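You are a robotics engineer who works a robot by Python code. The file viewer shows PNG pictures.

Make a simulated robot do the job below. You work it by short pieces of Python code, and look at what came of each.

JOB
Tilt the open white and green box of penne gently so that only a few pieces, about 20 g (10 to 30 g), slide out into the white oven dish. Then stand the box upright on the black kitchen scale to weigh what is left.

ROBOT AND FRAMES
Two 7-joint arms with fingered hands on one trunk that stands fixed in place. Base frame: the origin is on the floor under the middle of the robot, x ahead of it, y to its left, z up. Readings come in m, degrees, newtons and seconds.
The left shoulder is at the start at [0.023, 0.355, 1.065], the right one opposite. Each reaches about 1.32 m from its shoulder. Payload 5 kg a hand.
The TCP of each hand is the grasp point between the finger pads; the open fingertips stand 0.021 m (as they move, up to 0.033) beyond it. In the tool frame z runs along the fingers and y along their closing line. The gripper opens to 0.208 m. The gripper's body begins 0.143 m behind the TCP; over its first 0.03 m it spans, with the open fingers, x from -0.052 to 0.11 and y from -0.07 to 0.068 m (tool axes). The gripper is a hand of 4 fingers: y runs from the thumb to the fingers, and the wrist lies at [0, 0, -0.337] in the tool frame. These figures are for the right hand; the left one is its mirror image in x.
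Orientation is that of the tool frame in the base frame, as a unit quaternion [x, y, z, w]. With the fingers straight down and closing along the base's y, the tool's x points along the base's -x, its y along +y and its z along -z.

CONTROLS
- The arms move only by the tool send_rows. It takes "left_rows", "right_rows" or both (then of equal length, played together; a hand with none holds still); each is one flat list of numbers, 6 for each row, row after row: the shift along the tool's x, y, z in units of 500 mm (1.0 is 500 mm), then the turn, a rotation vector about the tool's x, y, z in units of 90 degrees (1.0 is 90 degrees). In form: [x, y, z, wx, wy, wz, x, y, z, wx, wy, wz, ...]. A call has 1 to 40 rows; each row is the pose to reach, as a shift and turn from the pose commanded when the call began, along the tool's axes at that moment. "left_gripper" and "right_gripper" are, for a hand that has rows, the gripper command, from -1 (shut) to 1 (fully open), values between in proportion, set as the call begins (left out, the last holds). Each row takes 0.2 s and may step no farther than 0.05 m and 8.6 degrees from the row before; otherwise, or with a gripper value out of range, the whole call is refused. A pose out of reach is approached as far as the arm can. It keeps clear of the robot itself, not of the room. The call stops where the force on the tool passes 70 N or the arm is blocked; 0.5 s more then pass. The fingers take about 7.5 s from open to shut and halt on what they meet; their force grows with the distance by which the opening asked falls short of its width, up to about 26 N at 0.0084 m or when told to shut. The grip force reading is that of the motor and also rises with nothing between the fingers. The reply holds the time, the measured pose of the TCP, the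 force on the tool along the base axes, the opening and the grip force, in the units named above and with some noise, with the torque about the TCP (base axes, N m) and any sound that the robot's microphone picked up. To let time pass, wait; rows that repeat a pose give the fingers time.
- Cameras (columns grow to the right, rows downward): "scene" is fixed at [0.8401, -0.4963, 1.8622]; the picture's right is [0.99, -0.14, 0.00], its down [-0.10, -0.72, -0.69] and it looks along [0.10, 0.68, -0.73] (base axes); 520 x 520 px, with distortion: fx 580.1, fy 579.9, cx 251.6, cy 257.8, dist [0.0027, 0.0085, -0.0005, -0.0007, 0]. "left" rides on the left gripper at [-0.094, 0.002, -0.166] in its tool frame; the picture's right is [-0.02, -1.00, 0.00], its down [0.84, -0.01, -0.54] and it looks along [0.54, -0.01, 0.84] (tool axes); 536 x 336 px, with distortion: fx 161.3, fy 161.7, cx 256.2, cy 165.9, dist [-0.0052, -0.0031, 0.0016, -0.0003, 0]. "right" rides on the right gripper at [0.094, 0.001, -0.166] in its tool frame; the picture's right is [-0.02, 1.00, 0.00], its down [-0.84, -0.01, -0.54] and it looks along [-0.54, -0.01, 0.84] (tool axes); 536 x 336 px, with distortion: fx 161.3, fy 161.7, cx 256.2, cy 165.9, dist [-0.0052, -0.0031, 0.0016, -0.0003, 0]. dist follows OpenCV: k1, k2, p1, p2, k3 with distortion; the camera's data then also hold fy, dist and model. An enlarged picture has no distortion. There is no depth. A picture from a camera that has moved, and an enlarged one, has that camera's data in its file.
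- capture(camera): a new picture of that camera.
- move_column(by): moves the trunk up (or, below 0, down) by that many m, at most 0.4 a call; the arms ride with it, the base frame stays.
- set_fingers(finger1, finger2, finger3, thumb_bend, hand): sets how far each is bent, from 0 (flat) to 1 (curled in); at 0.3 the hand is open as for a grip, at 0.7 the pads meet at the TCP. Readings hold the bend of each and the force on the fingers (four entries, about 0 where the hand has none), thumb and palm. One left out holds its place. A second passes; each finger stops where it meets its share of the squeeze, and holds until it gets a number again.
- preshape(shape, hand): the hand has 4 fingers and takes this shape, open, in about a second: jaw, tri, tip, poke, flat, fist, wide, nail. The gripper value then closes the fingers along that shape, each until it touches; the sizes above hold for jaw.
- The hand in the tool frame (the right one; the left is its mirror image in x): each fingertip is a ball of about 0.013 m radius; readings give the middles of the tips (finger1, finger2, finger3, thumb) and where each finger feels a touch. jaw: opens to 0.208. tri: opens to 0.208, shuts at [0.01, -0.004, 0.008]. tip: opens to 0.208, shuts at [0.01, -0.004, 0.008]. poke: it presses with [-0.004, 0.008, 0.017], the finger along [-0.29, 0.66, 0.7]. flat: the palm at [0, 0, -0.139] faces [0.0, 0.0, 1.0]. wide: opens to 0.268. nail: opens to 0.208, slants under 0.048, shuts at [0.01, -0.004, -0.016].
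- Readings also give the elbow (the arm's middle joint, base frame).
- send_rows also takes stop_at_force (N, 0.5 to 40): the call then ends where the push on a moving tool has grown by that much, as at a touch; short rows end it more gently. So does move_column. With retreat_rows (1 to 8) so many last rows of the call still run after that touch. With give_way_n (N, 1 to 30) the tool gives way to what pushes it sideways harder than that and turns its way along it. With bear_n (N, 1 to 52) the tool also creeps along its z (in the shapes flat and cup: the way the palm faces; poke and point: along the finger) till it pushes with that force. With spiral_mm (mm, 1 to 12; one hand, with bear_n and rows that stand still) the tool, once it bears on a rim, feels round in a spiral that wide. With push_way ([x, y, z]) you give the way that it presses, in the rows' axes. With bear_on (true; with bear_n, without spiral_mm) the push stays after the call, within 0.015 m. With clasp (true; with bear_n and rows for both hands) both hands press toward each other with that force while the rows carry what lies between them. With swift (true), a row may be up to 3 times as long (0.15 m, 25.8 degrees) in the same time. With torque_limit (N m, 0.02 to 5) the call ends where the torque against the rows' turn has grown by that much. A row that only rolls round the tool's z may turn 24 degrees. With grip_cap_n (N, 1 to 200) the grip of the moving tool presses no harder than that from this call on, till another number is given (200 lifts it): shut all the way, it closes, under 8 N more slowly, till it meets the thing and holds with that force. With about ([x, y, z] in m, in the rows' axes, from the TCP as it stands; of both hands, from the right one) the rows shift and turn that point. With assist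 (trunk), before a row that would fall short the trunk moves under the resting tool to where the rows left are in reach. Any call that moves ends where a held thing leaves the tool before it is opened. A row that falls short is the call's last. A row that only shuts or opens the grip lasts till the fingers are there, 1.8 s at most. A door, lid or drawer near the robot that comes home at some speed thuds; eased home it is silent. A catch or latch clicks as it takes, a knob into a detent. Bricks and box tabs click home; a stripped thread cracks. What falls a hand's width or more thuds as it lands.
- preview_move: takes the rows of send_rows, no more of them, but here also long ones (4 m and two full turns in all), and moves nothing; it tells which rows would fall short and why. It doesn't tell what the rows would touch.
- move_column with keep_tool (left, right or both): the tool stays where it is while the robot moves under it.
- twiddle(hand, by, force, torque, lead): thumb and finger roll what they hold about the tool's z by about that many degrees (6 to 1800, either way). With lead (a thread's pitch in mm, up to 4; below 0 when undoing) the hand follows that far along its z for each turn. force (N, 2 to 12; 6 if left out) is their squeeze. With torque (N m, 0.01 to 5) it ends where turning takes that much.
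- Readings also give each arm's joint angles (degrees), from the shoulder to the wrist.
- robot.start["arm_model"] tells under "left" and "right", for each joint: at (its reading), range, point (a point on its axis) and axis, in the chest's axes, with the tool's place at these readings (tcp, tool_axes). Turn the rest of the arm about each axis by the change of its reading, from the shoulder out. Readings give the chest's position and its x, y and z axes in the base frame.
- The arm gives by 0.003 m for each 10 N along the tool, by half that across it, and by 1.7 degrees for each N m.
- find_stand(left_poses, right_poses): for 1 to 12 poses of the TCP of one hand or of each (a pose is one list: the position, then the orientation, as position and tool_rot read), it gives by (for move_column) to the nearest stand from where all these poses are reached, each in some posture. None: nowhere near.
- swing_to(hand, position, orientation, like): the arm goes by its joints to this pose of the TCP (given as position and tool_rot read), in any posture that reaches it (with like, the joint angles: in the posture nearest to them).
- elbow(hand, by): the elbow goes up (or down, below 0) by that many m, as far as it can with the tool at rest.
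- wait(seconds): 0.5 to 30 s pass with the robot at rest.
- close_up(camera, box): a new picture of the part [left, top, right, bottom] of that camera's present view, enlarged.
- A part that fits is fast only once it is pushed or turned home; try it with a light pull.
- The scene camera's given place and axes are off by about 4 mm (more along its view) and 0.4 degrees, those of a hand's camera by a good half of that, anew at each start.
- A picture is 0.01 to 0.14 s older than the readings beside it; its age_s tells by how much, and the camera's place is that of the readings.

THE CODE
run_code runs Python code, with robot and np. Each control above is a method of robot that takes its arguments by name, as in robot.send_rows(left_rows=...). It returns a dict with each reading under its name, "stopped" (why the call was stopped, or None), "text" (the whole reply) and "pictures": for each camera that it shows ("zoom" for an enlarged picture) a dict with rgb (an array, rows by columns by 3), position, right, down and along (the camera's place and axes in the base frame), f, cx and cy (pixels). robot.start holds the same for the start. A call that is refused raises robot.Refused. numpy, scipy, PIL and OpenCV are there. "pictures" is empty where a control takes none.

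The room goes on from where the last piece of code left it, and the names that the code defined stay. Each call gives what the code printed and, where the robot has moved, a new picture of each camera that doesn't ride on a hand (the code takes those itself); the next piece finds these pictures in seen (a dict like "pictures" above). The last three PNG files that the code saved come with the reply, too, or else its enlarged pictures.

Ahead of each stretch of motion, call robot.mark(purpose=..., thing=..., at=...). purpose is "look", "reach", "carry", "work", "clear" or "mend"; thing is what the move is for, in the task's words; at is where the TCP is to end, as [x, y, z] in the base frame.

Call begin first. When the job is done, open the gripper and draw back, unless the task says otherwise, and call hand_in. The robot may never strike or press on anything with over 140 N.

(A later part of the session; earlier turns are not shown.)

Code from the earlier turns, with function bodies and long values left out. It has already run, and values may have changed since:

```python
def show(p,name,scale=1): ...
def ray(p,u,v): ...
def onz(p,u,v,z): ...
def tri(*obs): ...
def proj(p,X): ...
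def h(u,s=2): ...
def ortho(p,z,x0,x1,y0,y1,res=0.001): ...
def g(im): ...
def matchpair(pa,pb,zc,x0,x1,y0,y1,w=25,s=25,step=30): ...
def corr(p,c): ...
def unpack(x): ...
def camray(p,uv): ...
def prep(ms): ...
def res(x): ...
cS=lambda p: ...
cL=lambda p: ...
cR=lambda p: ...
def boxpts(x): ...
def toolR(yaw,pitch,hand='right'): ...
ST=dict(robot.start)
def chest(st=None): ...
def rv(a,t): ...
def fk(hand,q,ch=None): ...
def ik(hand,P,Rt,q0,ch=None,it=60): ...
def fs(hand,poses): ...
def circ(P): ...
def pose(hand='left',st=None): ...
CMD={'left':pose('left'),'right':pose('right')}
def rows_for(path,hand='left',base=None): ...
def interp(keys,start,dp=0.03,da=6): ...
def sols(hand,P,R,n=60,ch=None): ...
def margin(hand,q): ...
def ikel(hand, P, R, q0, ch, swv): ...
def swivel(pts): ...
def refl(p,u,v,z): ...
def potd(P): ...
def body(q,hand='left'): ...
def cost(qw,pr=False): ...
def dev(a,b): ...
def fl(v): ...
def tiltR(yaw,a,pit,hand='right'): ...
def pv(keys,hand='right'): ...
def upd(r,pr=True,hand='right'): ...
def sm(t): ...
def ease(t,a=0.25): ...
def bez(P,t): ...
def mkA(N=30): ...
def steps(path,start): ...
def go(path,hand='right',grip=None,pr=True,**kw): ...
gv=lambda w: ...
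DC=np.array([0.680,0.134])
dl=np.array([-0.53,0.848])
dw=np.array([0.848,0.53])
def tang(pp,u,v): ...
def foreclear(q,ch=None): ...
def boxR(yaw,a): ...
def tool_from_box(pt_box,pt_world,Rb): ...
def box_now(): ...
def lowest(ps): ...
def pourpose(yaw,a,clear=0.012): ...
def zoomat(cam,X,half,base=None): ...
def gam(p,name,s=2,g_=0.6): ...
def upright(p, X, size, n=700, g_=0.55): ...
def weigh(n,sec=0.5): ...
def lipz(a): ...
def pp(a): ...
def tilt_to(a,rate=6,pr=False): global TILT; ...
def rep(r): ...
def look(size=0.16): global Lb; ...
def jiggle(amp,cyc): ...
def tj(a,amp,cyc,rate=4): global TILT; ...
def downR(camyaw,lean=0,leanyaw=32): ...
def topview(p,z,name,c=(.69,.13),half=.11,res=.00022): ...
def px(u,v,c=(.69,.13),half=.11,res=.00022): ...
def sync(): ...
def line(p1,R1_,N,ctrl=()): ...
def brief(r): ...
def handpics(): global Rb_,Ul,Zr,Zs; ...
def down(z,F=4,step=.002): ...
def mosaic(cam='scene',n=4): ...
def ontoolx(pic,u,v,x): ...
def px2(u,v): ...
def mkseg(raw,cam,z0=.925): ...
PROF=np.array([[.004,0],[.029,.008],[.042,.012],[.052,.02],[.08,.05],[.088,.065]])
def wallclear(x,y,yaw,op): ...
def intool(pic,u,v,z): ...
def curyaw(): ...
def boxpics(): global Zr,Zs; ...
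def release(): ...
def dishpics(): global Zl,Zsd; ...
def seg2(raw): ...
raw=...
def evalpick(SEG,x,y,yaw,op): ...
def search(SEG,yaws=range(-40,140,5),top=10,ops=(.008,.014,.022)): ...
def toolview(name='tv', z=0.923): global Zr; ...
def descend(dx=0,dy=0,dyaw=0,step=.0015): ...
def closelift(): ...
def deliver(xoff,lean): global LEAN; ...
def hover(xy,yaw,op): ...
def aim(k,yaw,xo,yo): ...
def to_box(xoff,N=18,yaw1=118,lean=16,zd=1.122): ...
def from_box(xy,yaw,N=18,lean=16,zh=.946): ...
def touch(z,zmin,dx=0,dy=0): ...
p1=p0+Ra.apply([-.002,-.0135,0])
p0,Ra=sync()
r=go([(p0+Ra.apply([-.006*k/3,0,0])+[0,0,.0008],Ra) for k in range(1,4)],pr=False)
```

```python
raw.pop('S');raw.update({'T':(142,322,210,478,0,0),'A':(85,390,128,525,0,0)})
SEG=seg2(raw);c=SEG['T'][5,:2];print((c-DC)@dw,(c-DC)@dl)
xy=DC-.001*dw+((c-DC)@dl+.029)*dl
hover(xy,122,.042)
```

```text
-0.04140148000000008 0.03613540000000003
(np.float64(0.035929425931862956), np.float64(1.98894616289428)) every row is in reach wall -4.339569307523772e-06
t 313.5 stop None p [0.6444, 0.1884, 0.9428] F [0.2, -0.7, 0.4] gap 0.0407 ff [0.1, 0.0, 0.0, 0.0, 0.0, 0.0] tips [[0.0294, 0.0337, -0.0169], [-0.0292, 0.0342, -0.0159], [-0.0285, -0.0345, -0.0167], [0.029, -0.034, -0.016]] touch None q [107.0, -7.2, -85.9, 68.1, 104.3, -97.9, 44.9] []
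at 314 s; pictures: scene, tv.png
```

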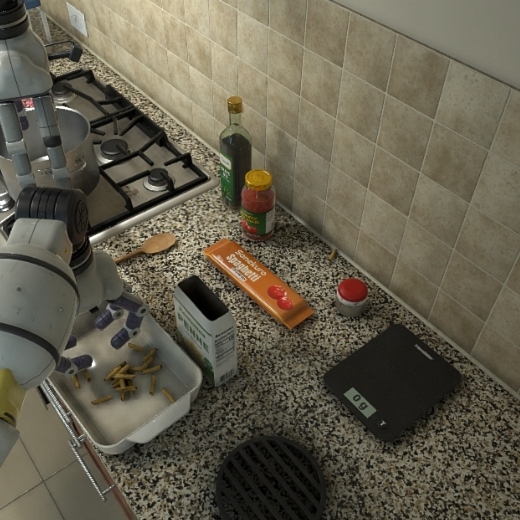

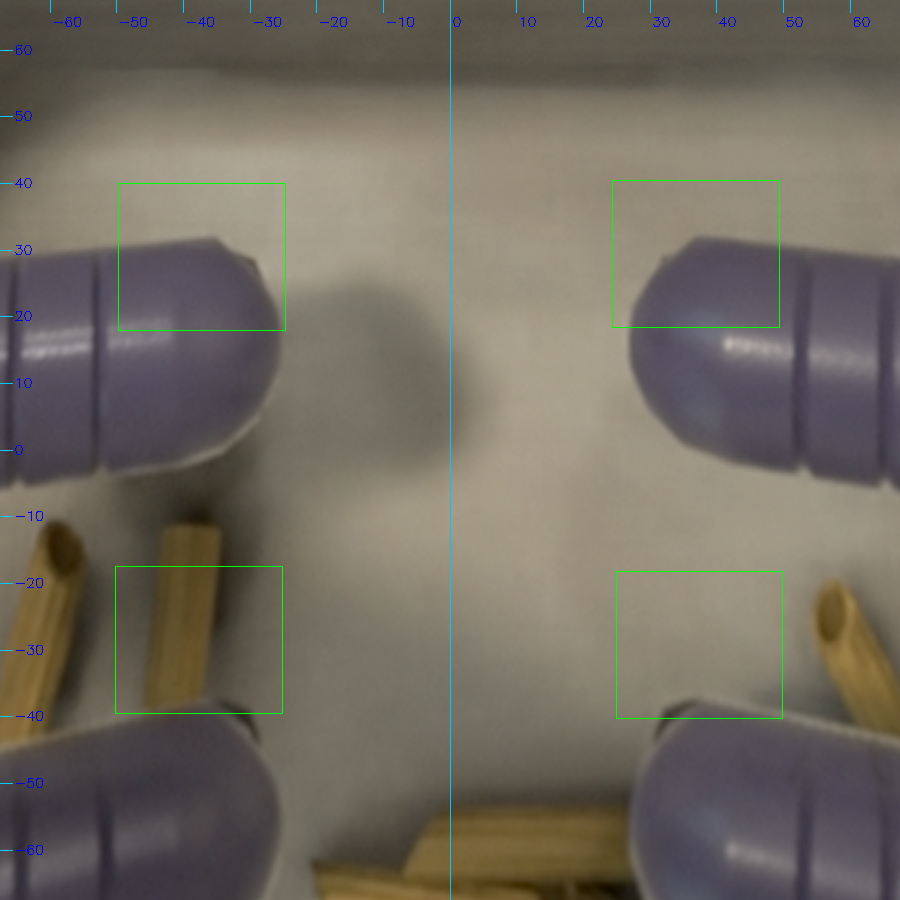

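```python
import inspect
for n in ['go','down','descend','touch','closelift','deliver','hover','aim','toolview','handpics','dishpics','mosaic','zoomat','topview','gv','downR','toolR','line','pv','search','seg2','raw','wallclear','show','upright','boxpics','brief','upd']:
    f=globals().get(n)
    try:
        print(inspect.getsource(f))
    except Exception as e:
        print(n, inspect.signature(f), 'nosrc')
print(pose('right'))
```

```text
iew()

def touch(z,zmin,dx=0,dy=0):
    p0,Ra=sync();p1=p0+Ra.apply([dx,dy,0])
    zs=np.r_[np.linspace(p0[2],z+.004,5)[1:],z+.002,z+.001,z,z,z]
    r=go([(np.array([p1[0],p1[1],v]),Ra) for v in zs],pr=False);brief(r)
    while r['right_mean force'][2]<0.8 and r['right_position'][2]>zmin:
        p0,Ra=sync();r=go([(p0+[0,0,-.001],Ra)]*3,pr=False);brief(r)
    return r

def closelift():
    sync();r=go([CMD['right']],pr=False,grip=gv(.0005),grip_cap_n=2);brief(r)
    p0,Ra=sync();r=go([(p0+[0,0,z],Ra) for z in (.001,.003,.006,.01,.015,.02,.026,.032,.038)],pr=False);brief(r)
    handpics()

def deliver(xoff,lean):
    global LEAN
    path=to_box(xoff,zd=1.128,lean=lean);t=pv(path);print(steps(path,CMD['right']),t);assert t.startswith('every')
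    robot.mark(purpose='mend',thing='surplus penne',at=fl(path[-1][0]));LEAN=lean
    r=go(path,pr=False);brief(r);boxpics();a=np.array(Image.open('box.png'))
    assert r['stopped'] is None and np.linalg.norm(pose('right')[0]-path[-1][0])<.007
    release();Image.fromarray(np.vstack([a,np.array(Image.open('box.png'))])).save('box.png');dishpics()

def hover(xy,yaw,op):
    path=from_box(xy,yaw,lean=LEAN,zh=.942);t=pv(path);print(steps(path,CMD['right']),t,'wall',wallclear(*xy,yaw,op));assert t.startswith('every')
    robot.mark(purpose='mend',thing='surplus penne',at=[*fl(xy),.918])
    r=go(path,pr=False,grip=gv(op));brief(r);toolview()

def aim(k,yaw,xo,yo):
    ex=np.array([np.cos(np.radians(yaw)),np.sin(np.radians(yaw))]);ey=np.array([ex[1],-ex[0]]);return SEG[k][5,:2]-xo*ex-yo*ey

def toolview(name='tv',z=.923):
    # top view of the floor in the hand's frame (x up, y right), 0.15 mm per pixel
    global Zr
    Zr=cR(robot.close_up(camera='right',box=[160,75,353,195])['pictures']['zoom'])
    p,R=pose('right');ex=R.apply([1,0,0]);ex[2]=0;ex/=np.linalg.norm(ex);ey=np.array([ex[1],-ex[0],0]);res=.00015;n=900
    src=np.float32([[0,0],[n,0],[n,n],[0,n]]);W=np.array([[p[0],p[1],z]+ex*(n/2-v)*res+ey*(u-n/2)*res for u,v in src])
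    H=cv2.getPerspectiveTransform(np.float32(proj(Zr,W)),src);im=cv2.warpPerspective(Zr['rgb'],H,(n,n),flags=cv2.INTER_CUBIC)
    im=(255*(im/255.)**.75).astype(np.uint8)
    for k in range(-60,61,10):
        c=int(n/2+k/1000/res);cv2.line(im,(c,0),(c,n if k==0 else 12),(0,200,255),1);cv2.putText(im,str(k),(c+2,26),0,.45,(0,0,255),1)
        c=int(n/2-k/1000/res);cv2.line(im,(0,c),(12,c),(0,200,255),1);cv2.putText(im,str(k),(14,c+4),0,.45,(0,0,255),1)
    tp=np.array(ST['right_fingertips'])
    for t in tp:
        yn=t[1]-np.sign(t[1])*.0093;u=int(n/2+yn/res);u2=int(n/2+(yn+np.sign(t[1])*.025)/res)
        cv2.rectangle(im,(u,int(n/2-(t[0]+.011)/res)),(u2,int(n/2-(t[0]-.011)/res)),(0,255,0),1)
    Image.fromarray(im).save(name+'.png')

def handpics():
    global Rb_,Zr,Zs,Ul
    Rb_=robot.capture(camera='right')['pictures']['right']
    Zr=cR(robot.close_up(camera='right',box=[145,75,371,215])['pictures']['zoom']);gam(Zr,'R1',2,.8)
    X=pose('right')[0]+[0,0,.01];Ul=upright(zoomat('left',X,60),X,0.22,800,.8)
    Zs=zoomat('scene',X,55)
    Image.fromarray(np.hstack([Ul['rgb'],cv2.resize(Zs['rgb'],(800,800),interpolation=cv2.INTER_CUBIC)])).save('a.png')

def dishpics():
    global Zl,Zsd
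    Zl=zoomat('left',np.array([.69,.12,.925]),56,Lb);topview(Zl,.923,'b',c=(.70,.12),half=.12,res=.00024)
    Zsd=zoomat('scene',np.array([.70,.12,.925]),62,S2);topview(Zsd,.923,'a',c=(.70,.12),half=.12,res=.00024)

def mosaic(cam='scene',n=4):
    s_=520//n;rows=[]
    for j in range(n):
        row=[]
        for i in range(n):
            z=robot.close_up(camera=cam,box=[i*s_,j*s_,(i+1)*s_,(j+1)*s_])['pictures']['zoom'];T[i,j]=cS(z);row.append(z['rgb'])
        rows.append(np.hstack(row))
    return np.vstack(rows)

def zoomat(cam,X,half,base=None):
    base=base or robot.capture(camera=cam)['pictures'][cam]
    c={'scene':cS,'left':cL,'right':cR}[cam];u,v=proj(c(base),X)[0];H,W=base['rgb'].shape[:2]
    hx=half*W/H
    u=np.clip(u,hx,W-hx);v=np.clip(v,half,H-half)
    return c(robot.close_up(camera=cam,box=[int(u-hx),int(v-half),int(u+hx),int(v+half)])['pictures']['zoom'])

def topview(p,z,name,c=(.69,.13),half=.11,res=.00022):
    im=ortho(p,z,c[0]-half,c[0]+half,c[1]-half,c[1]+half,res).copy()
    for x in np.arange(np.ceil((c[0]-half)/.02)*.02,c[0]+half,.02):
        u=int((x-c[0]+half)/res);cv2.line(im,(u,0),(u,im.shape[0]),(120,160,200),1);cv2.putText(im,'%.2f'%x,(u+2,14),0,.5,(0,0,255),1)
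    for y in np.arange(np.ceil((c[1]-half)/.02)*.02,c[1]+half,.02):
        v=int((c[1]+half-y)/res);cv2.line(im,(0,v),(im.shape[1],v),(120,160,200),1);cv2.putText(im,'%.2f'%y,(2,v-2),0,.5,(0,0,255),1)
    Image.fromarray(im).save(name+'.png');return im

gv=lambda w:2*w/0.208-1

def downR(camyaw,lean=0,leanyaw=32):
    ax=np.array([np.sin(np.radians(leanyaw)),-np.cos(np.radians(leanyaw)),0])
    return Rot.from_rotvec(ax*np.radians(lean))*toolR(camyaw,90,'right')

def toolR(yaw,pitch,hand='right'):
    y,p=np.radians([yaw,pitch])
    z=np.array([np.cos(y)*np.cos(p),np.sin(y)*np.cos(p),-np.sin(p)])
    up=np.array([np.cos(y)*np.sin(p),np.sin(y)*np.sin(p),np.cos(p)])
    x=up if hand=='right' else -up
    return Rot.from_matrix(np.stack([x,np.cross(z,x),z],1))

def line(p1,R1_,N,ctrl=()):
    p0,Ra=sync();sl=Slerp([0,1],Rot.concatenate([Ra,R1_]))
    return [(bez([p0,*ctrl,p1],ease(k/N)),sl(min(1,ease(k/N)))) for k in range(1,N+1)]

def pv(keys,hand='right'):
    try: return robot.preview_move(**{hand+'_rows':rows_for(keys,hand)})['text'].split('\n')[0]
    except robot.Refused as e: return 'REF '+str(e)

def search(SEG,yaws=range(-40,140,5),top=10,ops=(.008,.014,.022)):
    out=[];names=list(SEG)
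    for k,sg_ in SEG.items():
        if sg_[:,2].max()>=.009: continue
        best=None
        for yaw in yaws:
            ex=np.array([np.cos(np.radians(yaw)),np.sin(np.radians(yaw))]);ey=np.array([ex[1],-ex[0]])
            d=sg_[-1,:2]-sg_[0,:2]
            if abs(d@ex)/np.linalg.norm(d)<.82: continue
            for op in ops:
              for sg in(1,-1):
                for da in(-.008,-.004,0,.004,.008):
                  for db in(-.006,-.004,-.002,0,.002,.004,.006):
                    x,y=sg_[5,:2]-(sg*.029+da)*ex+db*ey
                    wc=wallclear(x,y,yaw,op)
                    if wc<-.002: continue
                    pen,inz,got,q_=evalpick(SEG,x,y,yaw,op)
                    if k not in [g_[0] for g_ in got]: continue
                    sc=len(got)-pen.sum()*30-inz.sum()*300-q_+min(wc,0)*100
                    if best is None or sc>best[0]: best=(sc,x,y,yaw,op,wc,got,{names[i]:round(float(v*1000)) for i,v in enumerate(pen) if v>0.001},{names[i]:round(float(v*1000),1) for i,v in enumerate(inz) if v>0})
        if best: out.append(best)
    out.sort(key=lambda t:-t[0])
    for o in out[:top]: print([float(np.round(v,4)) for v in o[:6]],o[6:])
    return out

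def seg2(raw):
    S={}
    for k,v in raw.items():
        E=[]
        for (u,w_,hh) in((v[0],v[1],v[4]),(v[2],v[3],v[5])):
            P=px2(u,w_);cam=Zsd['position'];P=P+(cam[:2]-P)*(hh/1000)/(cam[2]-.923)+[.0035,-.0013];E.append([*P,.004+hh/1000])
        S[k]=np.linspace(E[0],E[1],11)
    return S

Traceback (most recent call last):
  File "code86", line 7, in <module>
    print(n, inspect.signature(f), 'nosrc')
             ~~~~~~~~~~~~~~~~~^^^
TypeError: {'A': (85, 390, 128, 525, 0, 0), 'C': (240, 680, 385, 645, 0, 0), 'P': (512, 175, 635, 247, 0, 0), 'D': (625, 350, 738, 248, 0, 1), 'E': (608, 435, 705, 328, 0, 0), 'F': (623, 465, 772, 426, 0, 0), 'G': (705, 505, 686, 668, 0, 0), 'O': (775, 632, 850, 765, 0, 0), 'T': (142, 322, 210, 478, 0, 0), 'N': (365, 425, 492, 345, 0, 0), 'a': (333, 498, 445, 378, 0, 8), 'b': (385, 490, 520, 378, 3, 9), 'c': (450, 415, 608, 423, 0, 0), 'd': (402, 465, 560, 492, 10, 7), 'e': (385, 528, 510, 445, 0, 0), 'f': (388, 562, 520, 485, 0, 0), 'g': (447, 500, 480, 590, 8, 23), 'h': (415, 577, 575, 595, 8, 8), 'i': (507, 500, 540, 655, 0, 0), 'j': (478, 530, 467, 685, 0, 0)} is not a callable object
at 314 s; pictures: none, as the robot has not moved
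```

```python
print(pose('right')[0])
```

```text
[0.6444 0.1884 0.9428]
at 314 s; pictures: none, as the robot has not moved
```

```python
toolview();dishpics()
```

```text
at 314 s; pictures: tv.png, b.png, a.png
```

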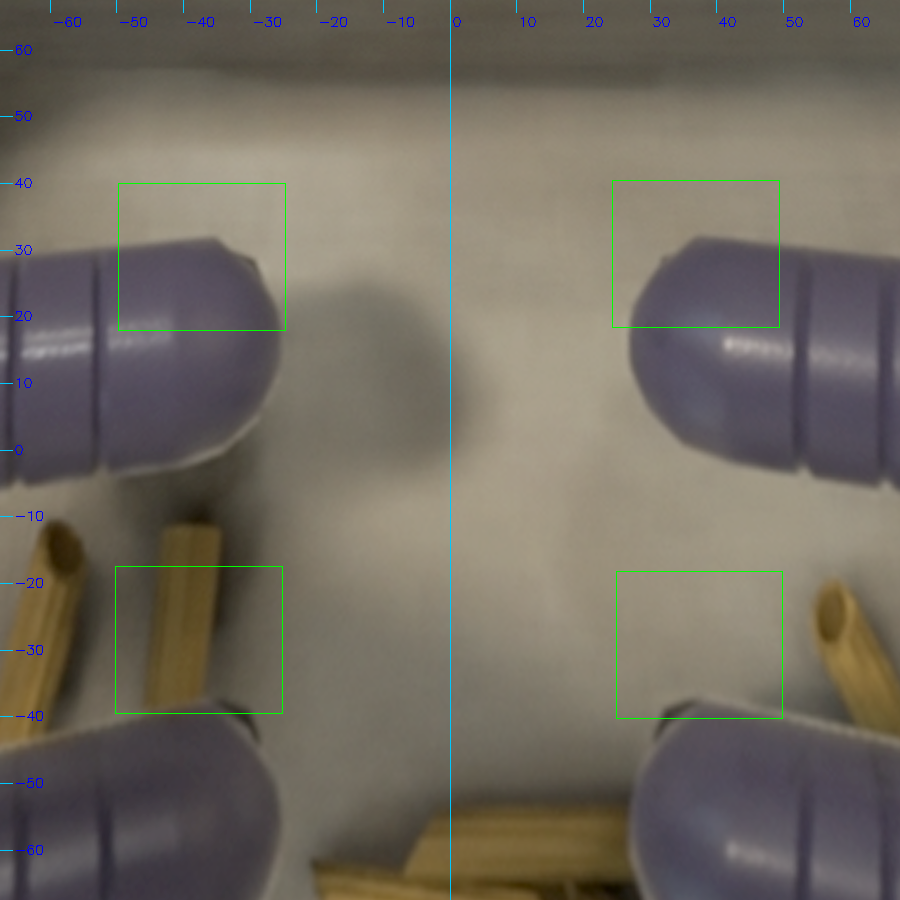

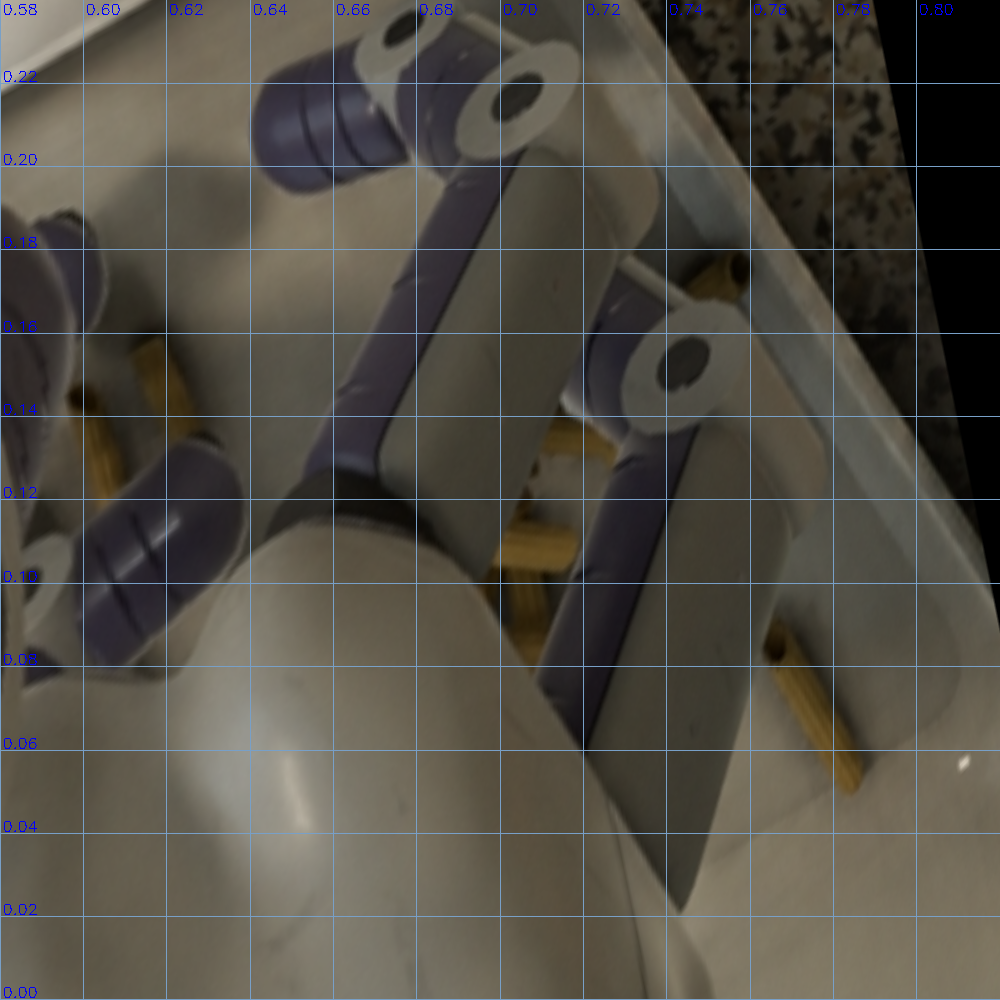

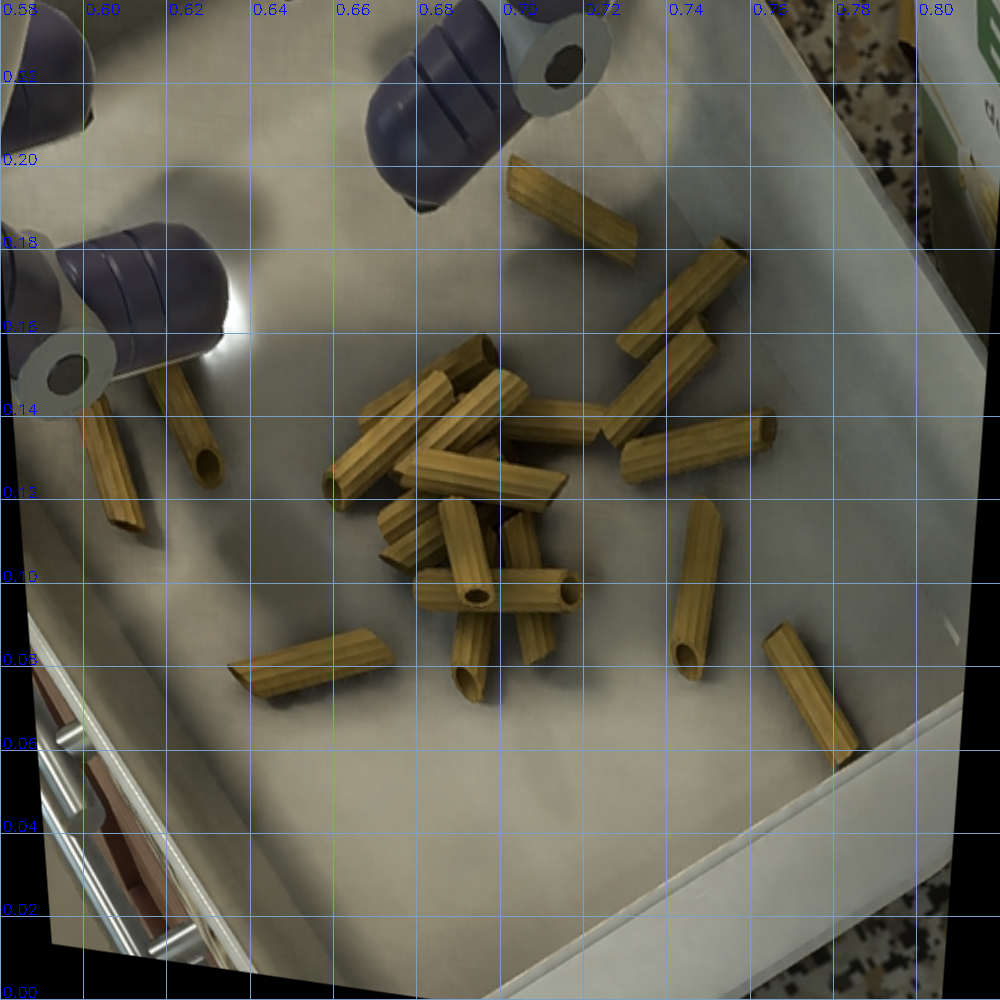

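```python
p0,Ra=sync();print((p0[:2]-DC)@dw,(p0[:2]-DC)@dl,PROF)
robot.mark(purpose='mend',thing='surplus penne',at=[.650,.200,.919])
r=touch(.921,.9185);handpics()
```

```text
-0.0013568000000000607 0.06499920000000005 [[0.004 0.   ]
 [0.029 0.008]
 [0.042 0.012]
 [0.052 0.02 ]
 [0.08  0.05 ]
 [0.088 0.065]]
t 315.5 stop None p [0.643, 0.1884, 0.9214] F [0.42, -0.02, 0.92] gap 0.0408 ff [0.0, 0.1, 0.0, 0.0, 0.1, 0.0] tips [[0.0294, 0.0337, -0.0169], [-0.0292, 0.0342, -0.0159], [-0.0289, -0.0318, -0.0163], [0.029, -0.034, -0.016]] touch None q [106.2, -6.9, -87.3, 69.3, 104.1, -96.3, 45.3] []
at 318 s; pictures: scene, R1.png, a.png
```

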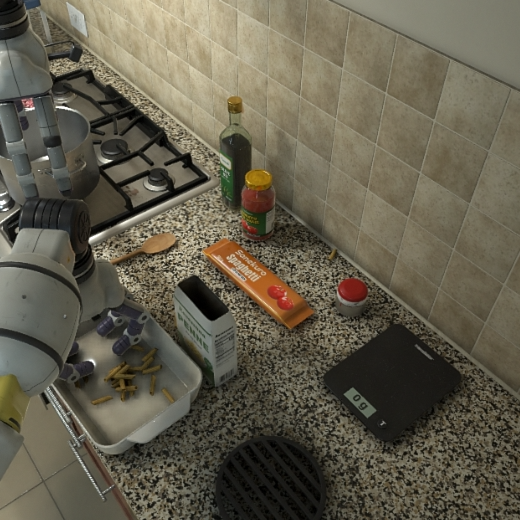

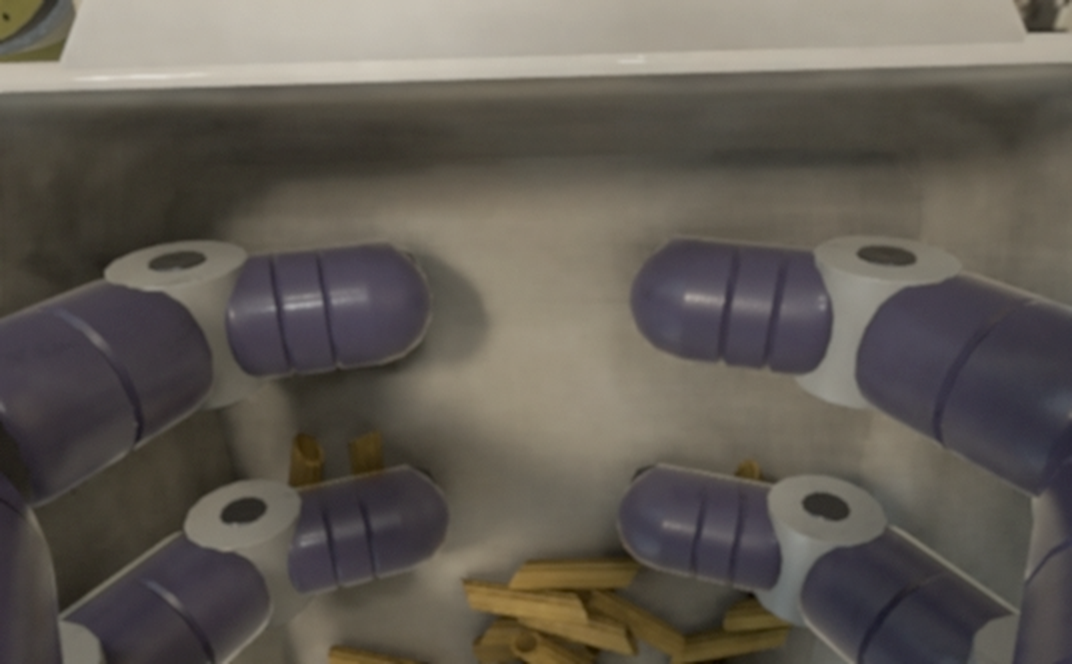

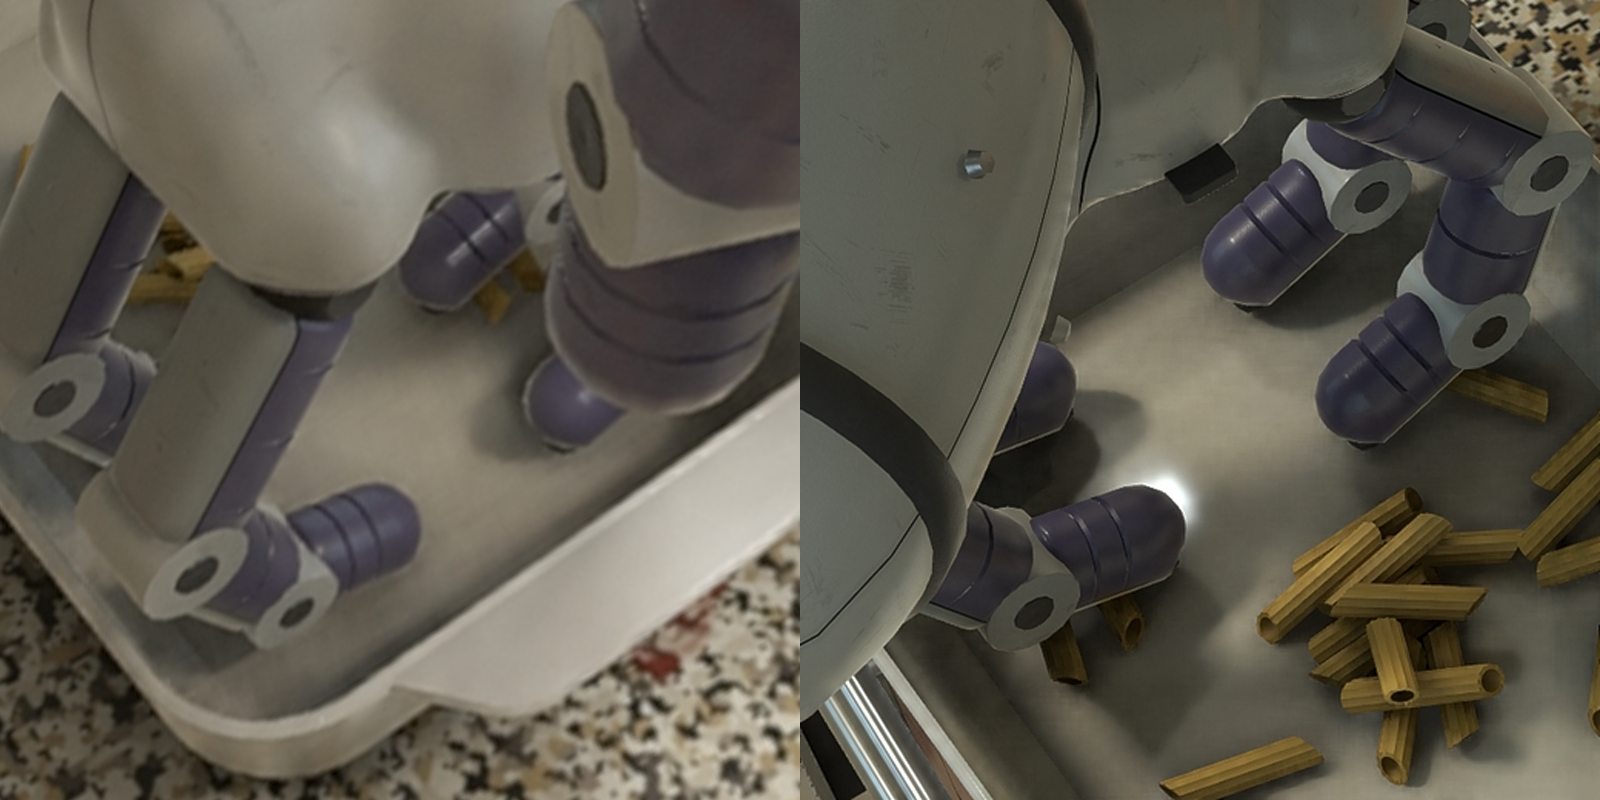

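```python
p0,Ra=sync()
def PD(ac,al,z): return np.array([*(DC+ac*dw+al*dl),z])
path=[(PD(-.001,.0655,.9195),Ra),(PD(.002,.067,.9185),Ra),(PD(.005,.069,.918),Ra),(PD(.008,.071,.918),Ra),(PD(.010,.072,.918),Ra),(PD(.010,.072,.918),Ra)]
r=go(path,pr=False,grip=gv(.014),grip_cap_n=5);brief(r);toolview();handpics()
```

```text
t 323.0 stop None p [0.6516, 0.2006, 0.918] F [0.9, 0.0, 0.0] gap 0.0124 ff [0.0, 0.0, 0.0, 0.1, 0.0, 0.1] tips [[0.0289, 0.0193, -0.0161], [-0.0293, 0.0193, -0.0166], [-0.0291, -0.0191, -0.0157], [0.0289, -0.0198, -0.0157]] touch None q [105.8, -8.5, -87.4, 66.5, 103.6, -96.3, 44.1] []
at 327 s; pictures: scene, tv.png, R1.png, a.png
```

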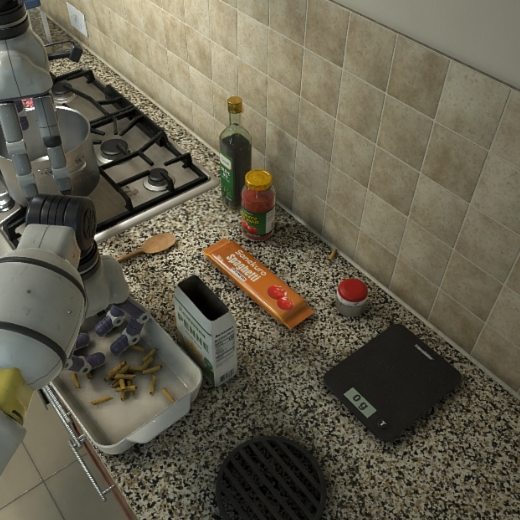

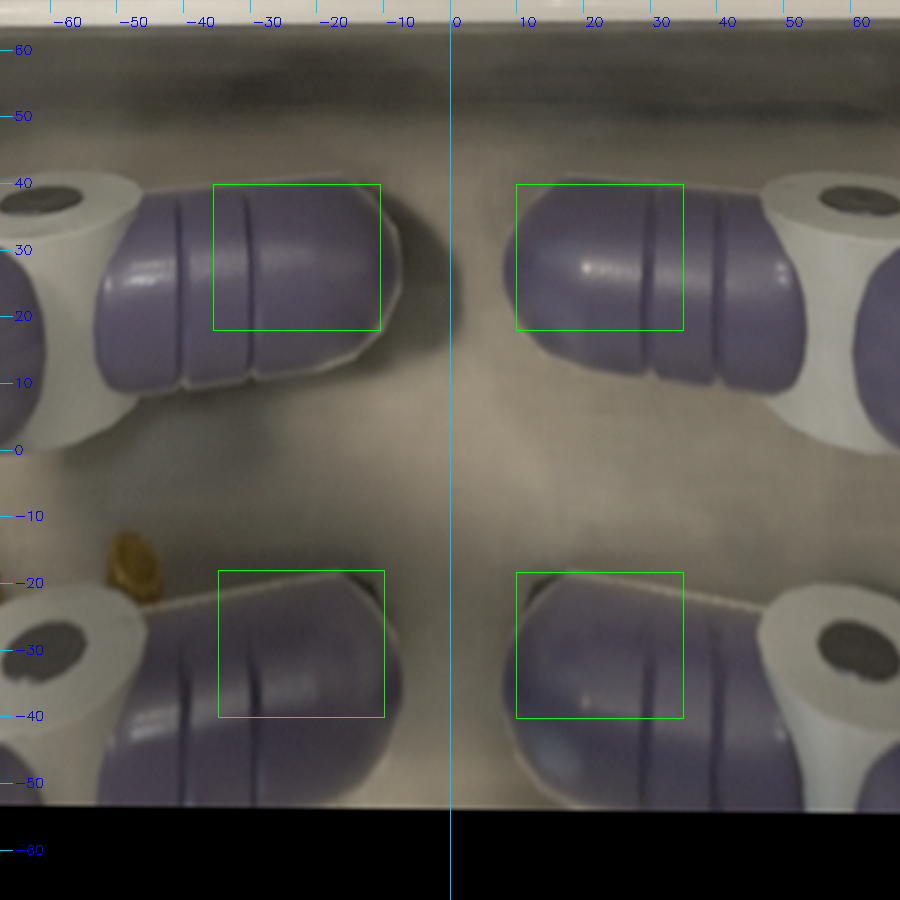

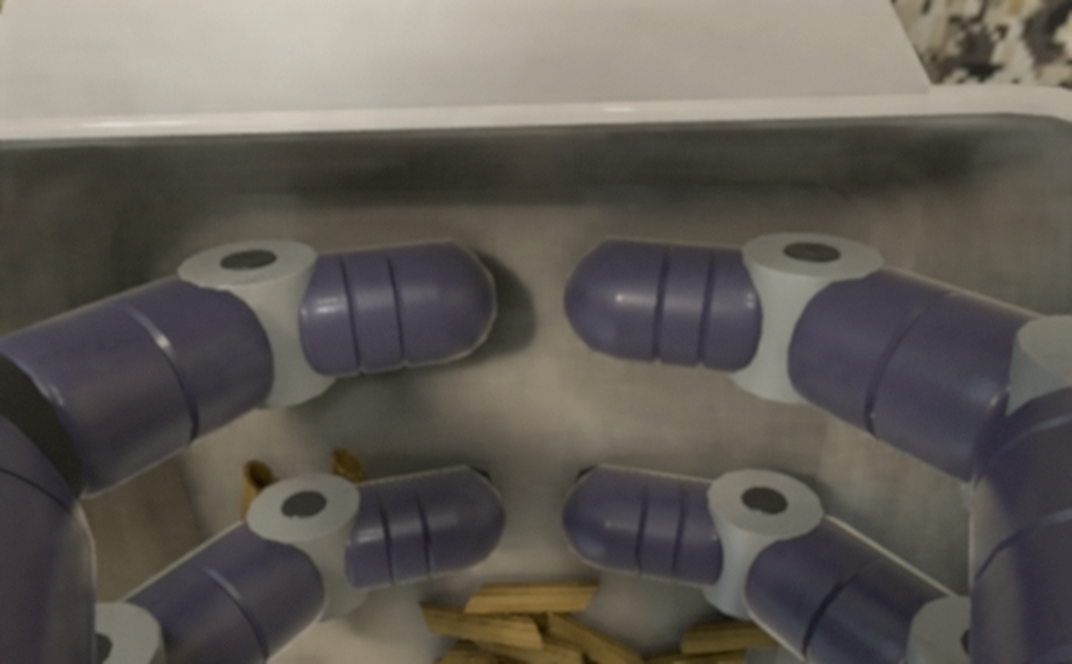

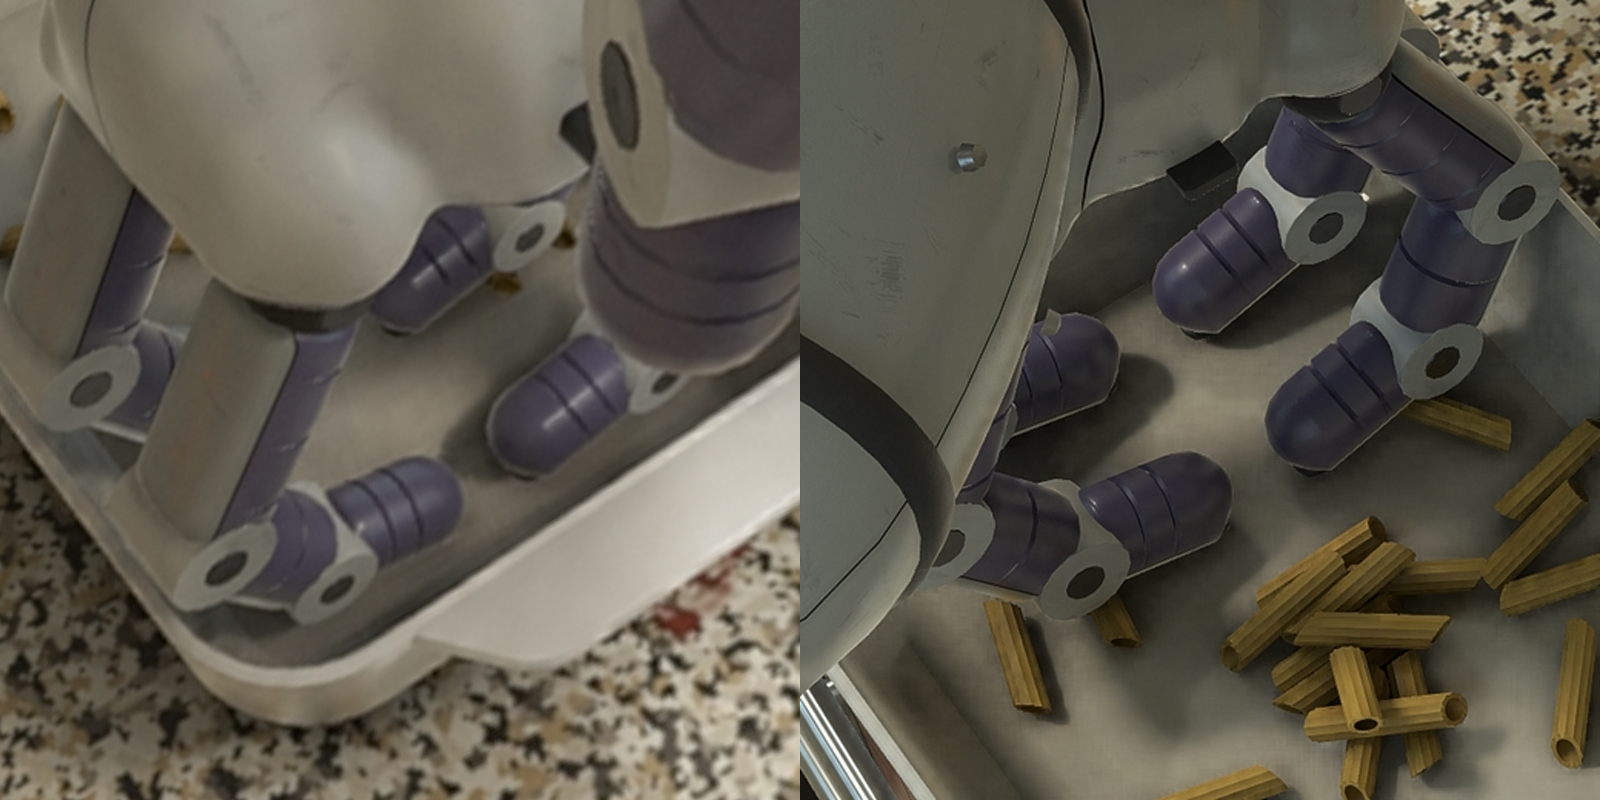

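```python
am=robot.start['arm_model']['right']
print(am.keys() if isinstance(am,dict) else type(am))
print(am)
print(ST.get('chest'),{k:v for k,v in ST.items() if 'trunk' in k or 'chest' in k})
for lean in(-5,-8,-10,-13):
    R_=downR(122,lean,32);P=PD(-.033,.07,.92)
    print(lean,pv([(P+[0,0,.02],R_),(P,R_)]))
    print(robot.find_stand(right_poses=[[*P,*R_.as_quat()]])['text'].split('\n')[0])
```

```text
dict_keys(['at', 'range', 'point', 'axis', 'slides', 'tcp', 'tool_axes'])
{'at': [133.86, 21.53, -93.05, 68.96, 124.88, -115.17, -46.21], 'range': [[-66.0, 170.0], [-23.0, 147.0], [-147.0, 147.0], [2.0, 144.0], [-164.0, 164.0], [-115.0, 115.0], [-172.0, 172.0]], 'point': [[0.02, -0.2686, 0.0], [0.02, -0.3553, 0.0], [0.1226, -0.4114, 0.0985], [0.3731, -0.5078, 0.3364], [0.4709, -0.4223, 0.421], [0.6378, -0.1871, 0.5594], [0.6386, -0.1871, 0.5044]], 'axis': [[0.0, -1.0, 0.0], [0.6928, 0.0, -0.7211], [0.6708, -0.367, 0.6445], [-0.6778, 0.0495, 0.7336], [0.5219, 0.7352, 0.4326], [0.8125, -0.5829, 0.0105], [0.0132, 0.0005, -0.9999]], 'slides': [False, False, False, False, False, False, False], 'tcp': [0.6423, -0.1869, 0.2223], 'tool_axes': [[-0.983, -0.1832, -0.0131], [-0.1832, 0.9831, -0.0019], [0.0132, 0.0005, -0.9999]]}
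None {'trunk travel left (down, up)': [-0.443, 0.178], 'chest position': [0.0045, 0.0008, 1.0642], 'chest axes': [[0.9999, 0.0, -0.0138], [0.0, 1.0, 0.0], [0.0138, 0.0, 0.9999]]}
-5 every row is in reach
by: 0.1
-8 every row is in reach
by: 0.1
-10 every row is in reach
by: 0.1
-13 every row is in reach
by: 0.1
at 328 s; pictures: scene
```

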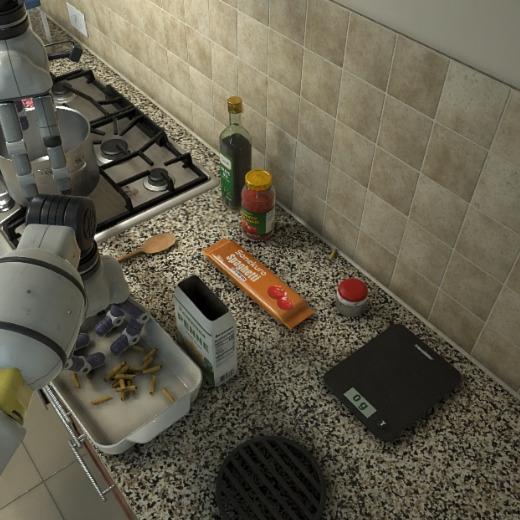

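```python
RT=downR(122,-13,32)
path=line(PD(-.033,.069,.934),RT,8,ctrl=[PD(.008,.072,.940),PD(-.02,.07,.942)])
print(pv(path),steps(path,CMD['right']))
r=go(path,pr=False,grip_cap_n=200);brief(r);toolview();handpics()
```

```text
every row is in reach (np.float64(0.009329424131514469), np.float64(2.1666666666666683))
t 329.8 stop None p [0.6146, 0.174, 0.9343] F [0.0, -0.3, -0.2] gap 0.0136 ff [0.1, 0.1, 0.0, 0.1, 0.0, 0.0] tips [[0.0296, 0.0204, -0.0156], [-0.029, 0.0195, -0.0165], [-0.0292, -0.0202, -0.0152], [0.0289, -0.0198, -0.0157]] touch None q [107.5, -11.9, -90.2, 58.3, 114.5, -105.6, 40.5] []
at 330 s; pictures: scene, tv.png, R1.png, a.png
```

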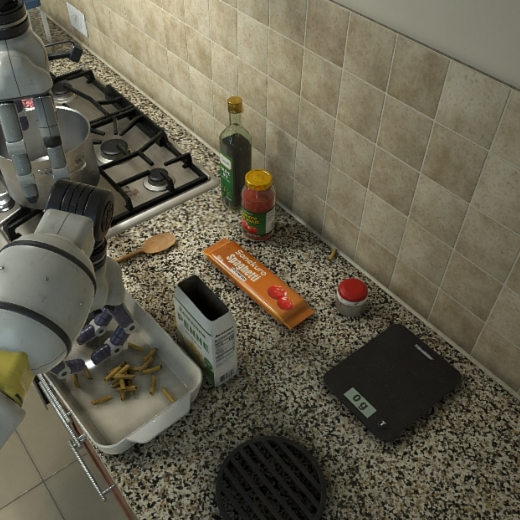

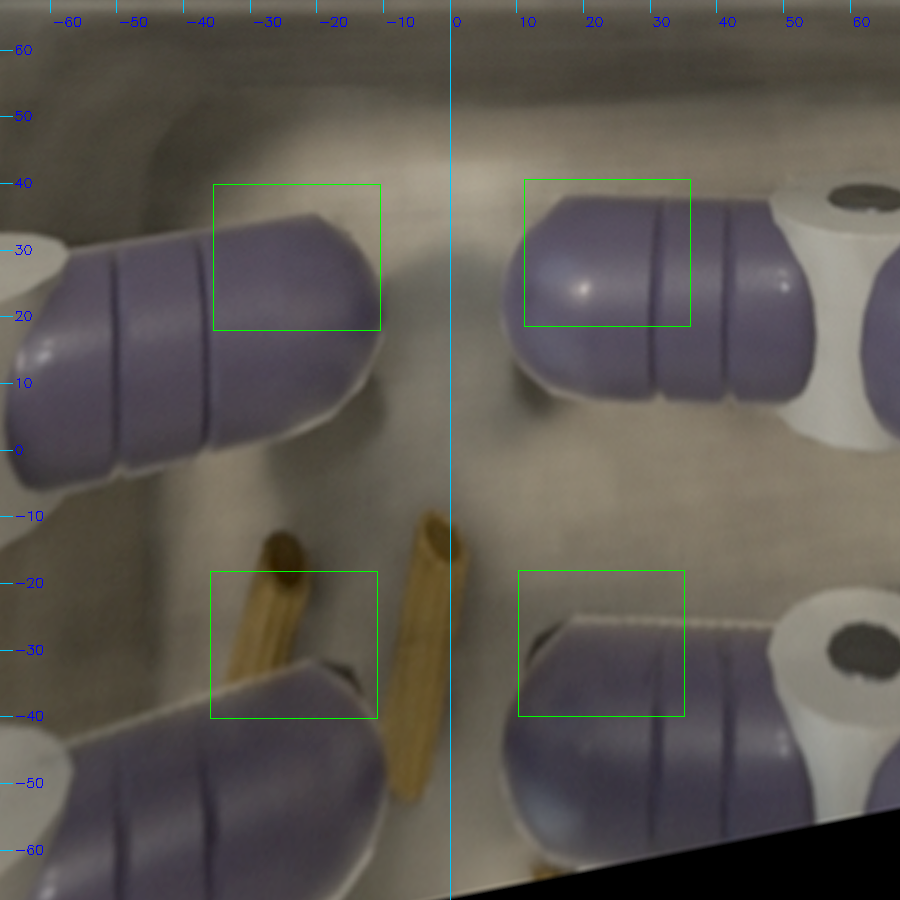

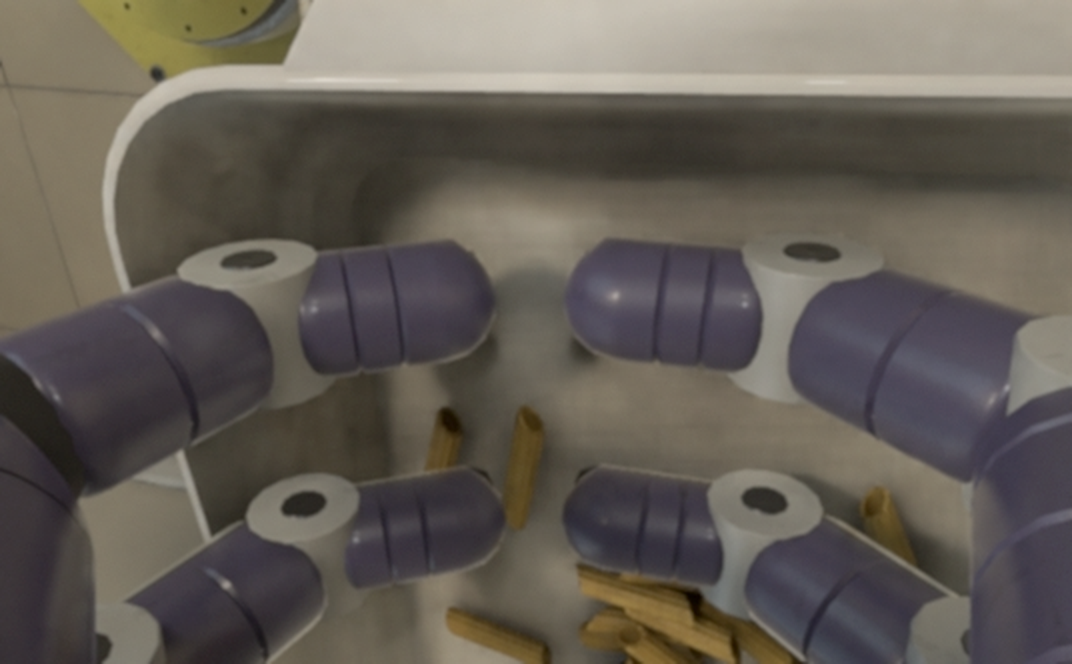

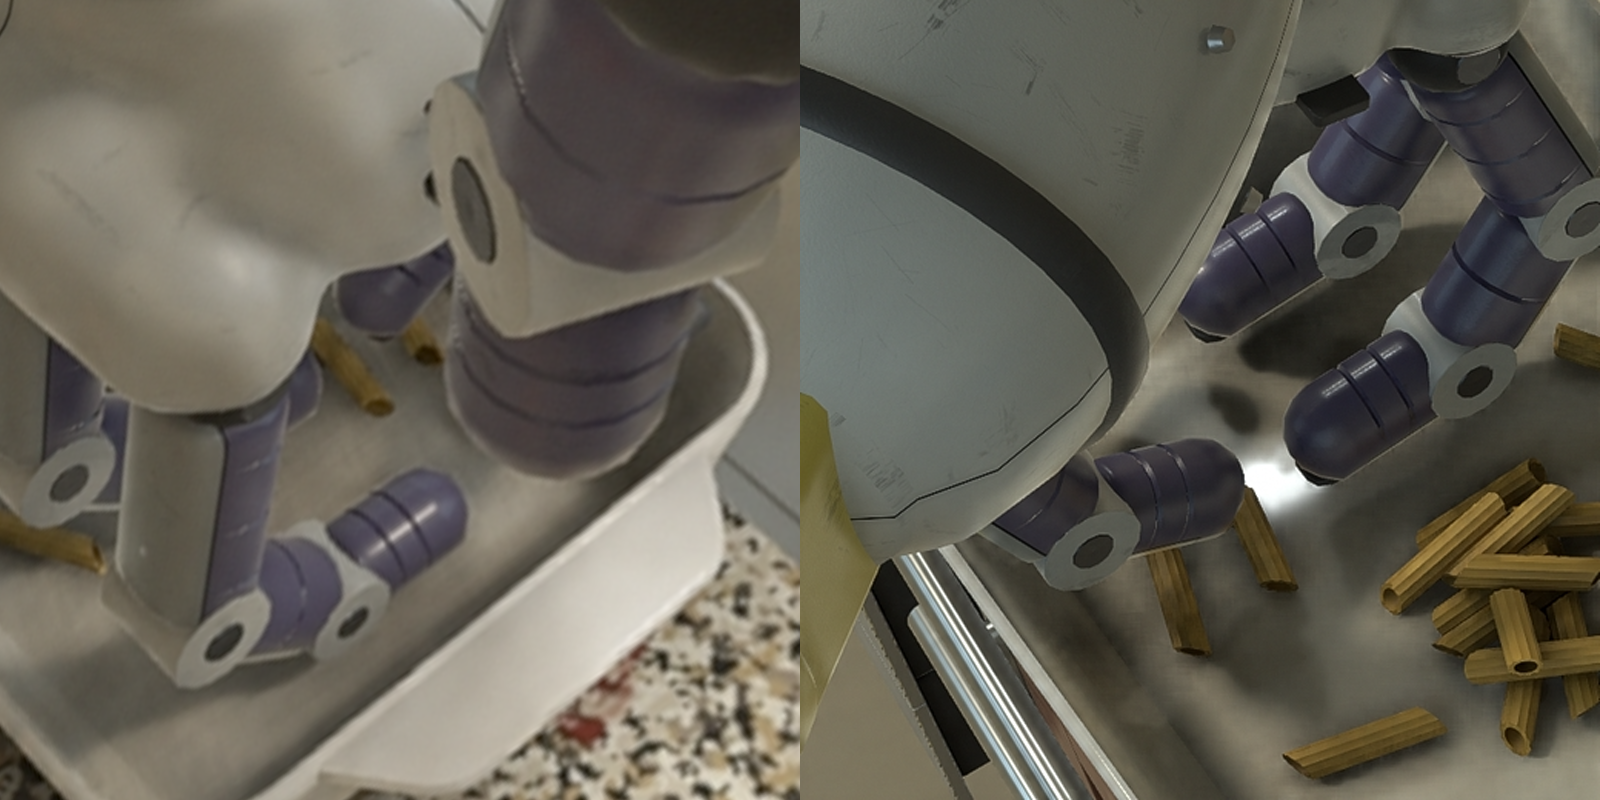

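```python
descend(-.002,-.002)
```

```text
t 332.4 stop stopped in row 10 (right hand): the force on the tool changed by as much as was asked; the commanded pose now lies on the row's line, as far along as the tool got p [0.6144, 0.1729, 0.922] F [-0.4, -0.1, 0.6] gap 0.0137 ff [0.7, 0.2, 0.0, 0.0, 0.0, 0.0] tips [[0.0292, 0.0199, -0.0158], [-0.0291, 0.0186, -0.016], [-0.0292, -0.0202, -0.0152], [0.0289, -0.0198, -0.0157]] touch [[0.0287, 0.0231, -0.0044], None, None, None] q [106.6, -11.3, -90.3, 59.6, 113.7, -104.9, 40.9] ["stopped in row 10 (right hand): the force on the tool changed by as much as was asked; the commanded pose now lies on the row's line, as far along as the tool got"]
at 332 s; pictures: scene, R1.png, a.png, tv.png
```

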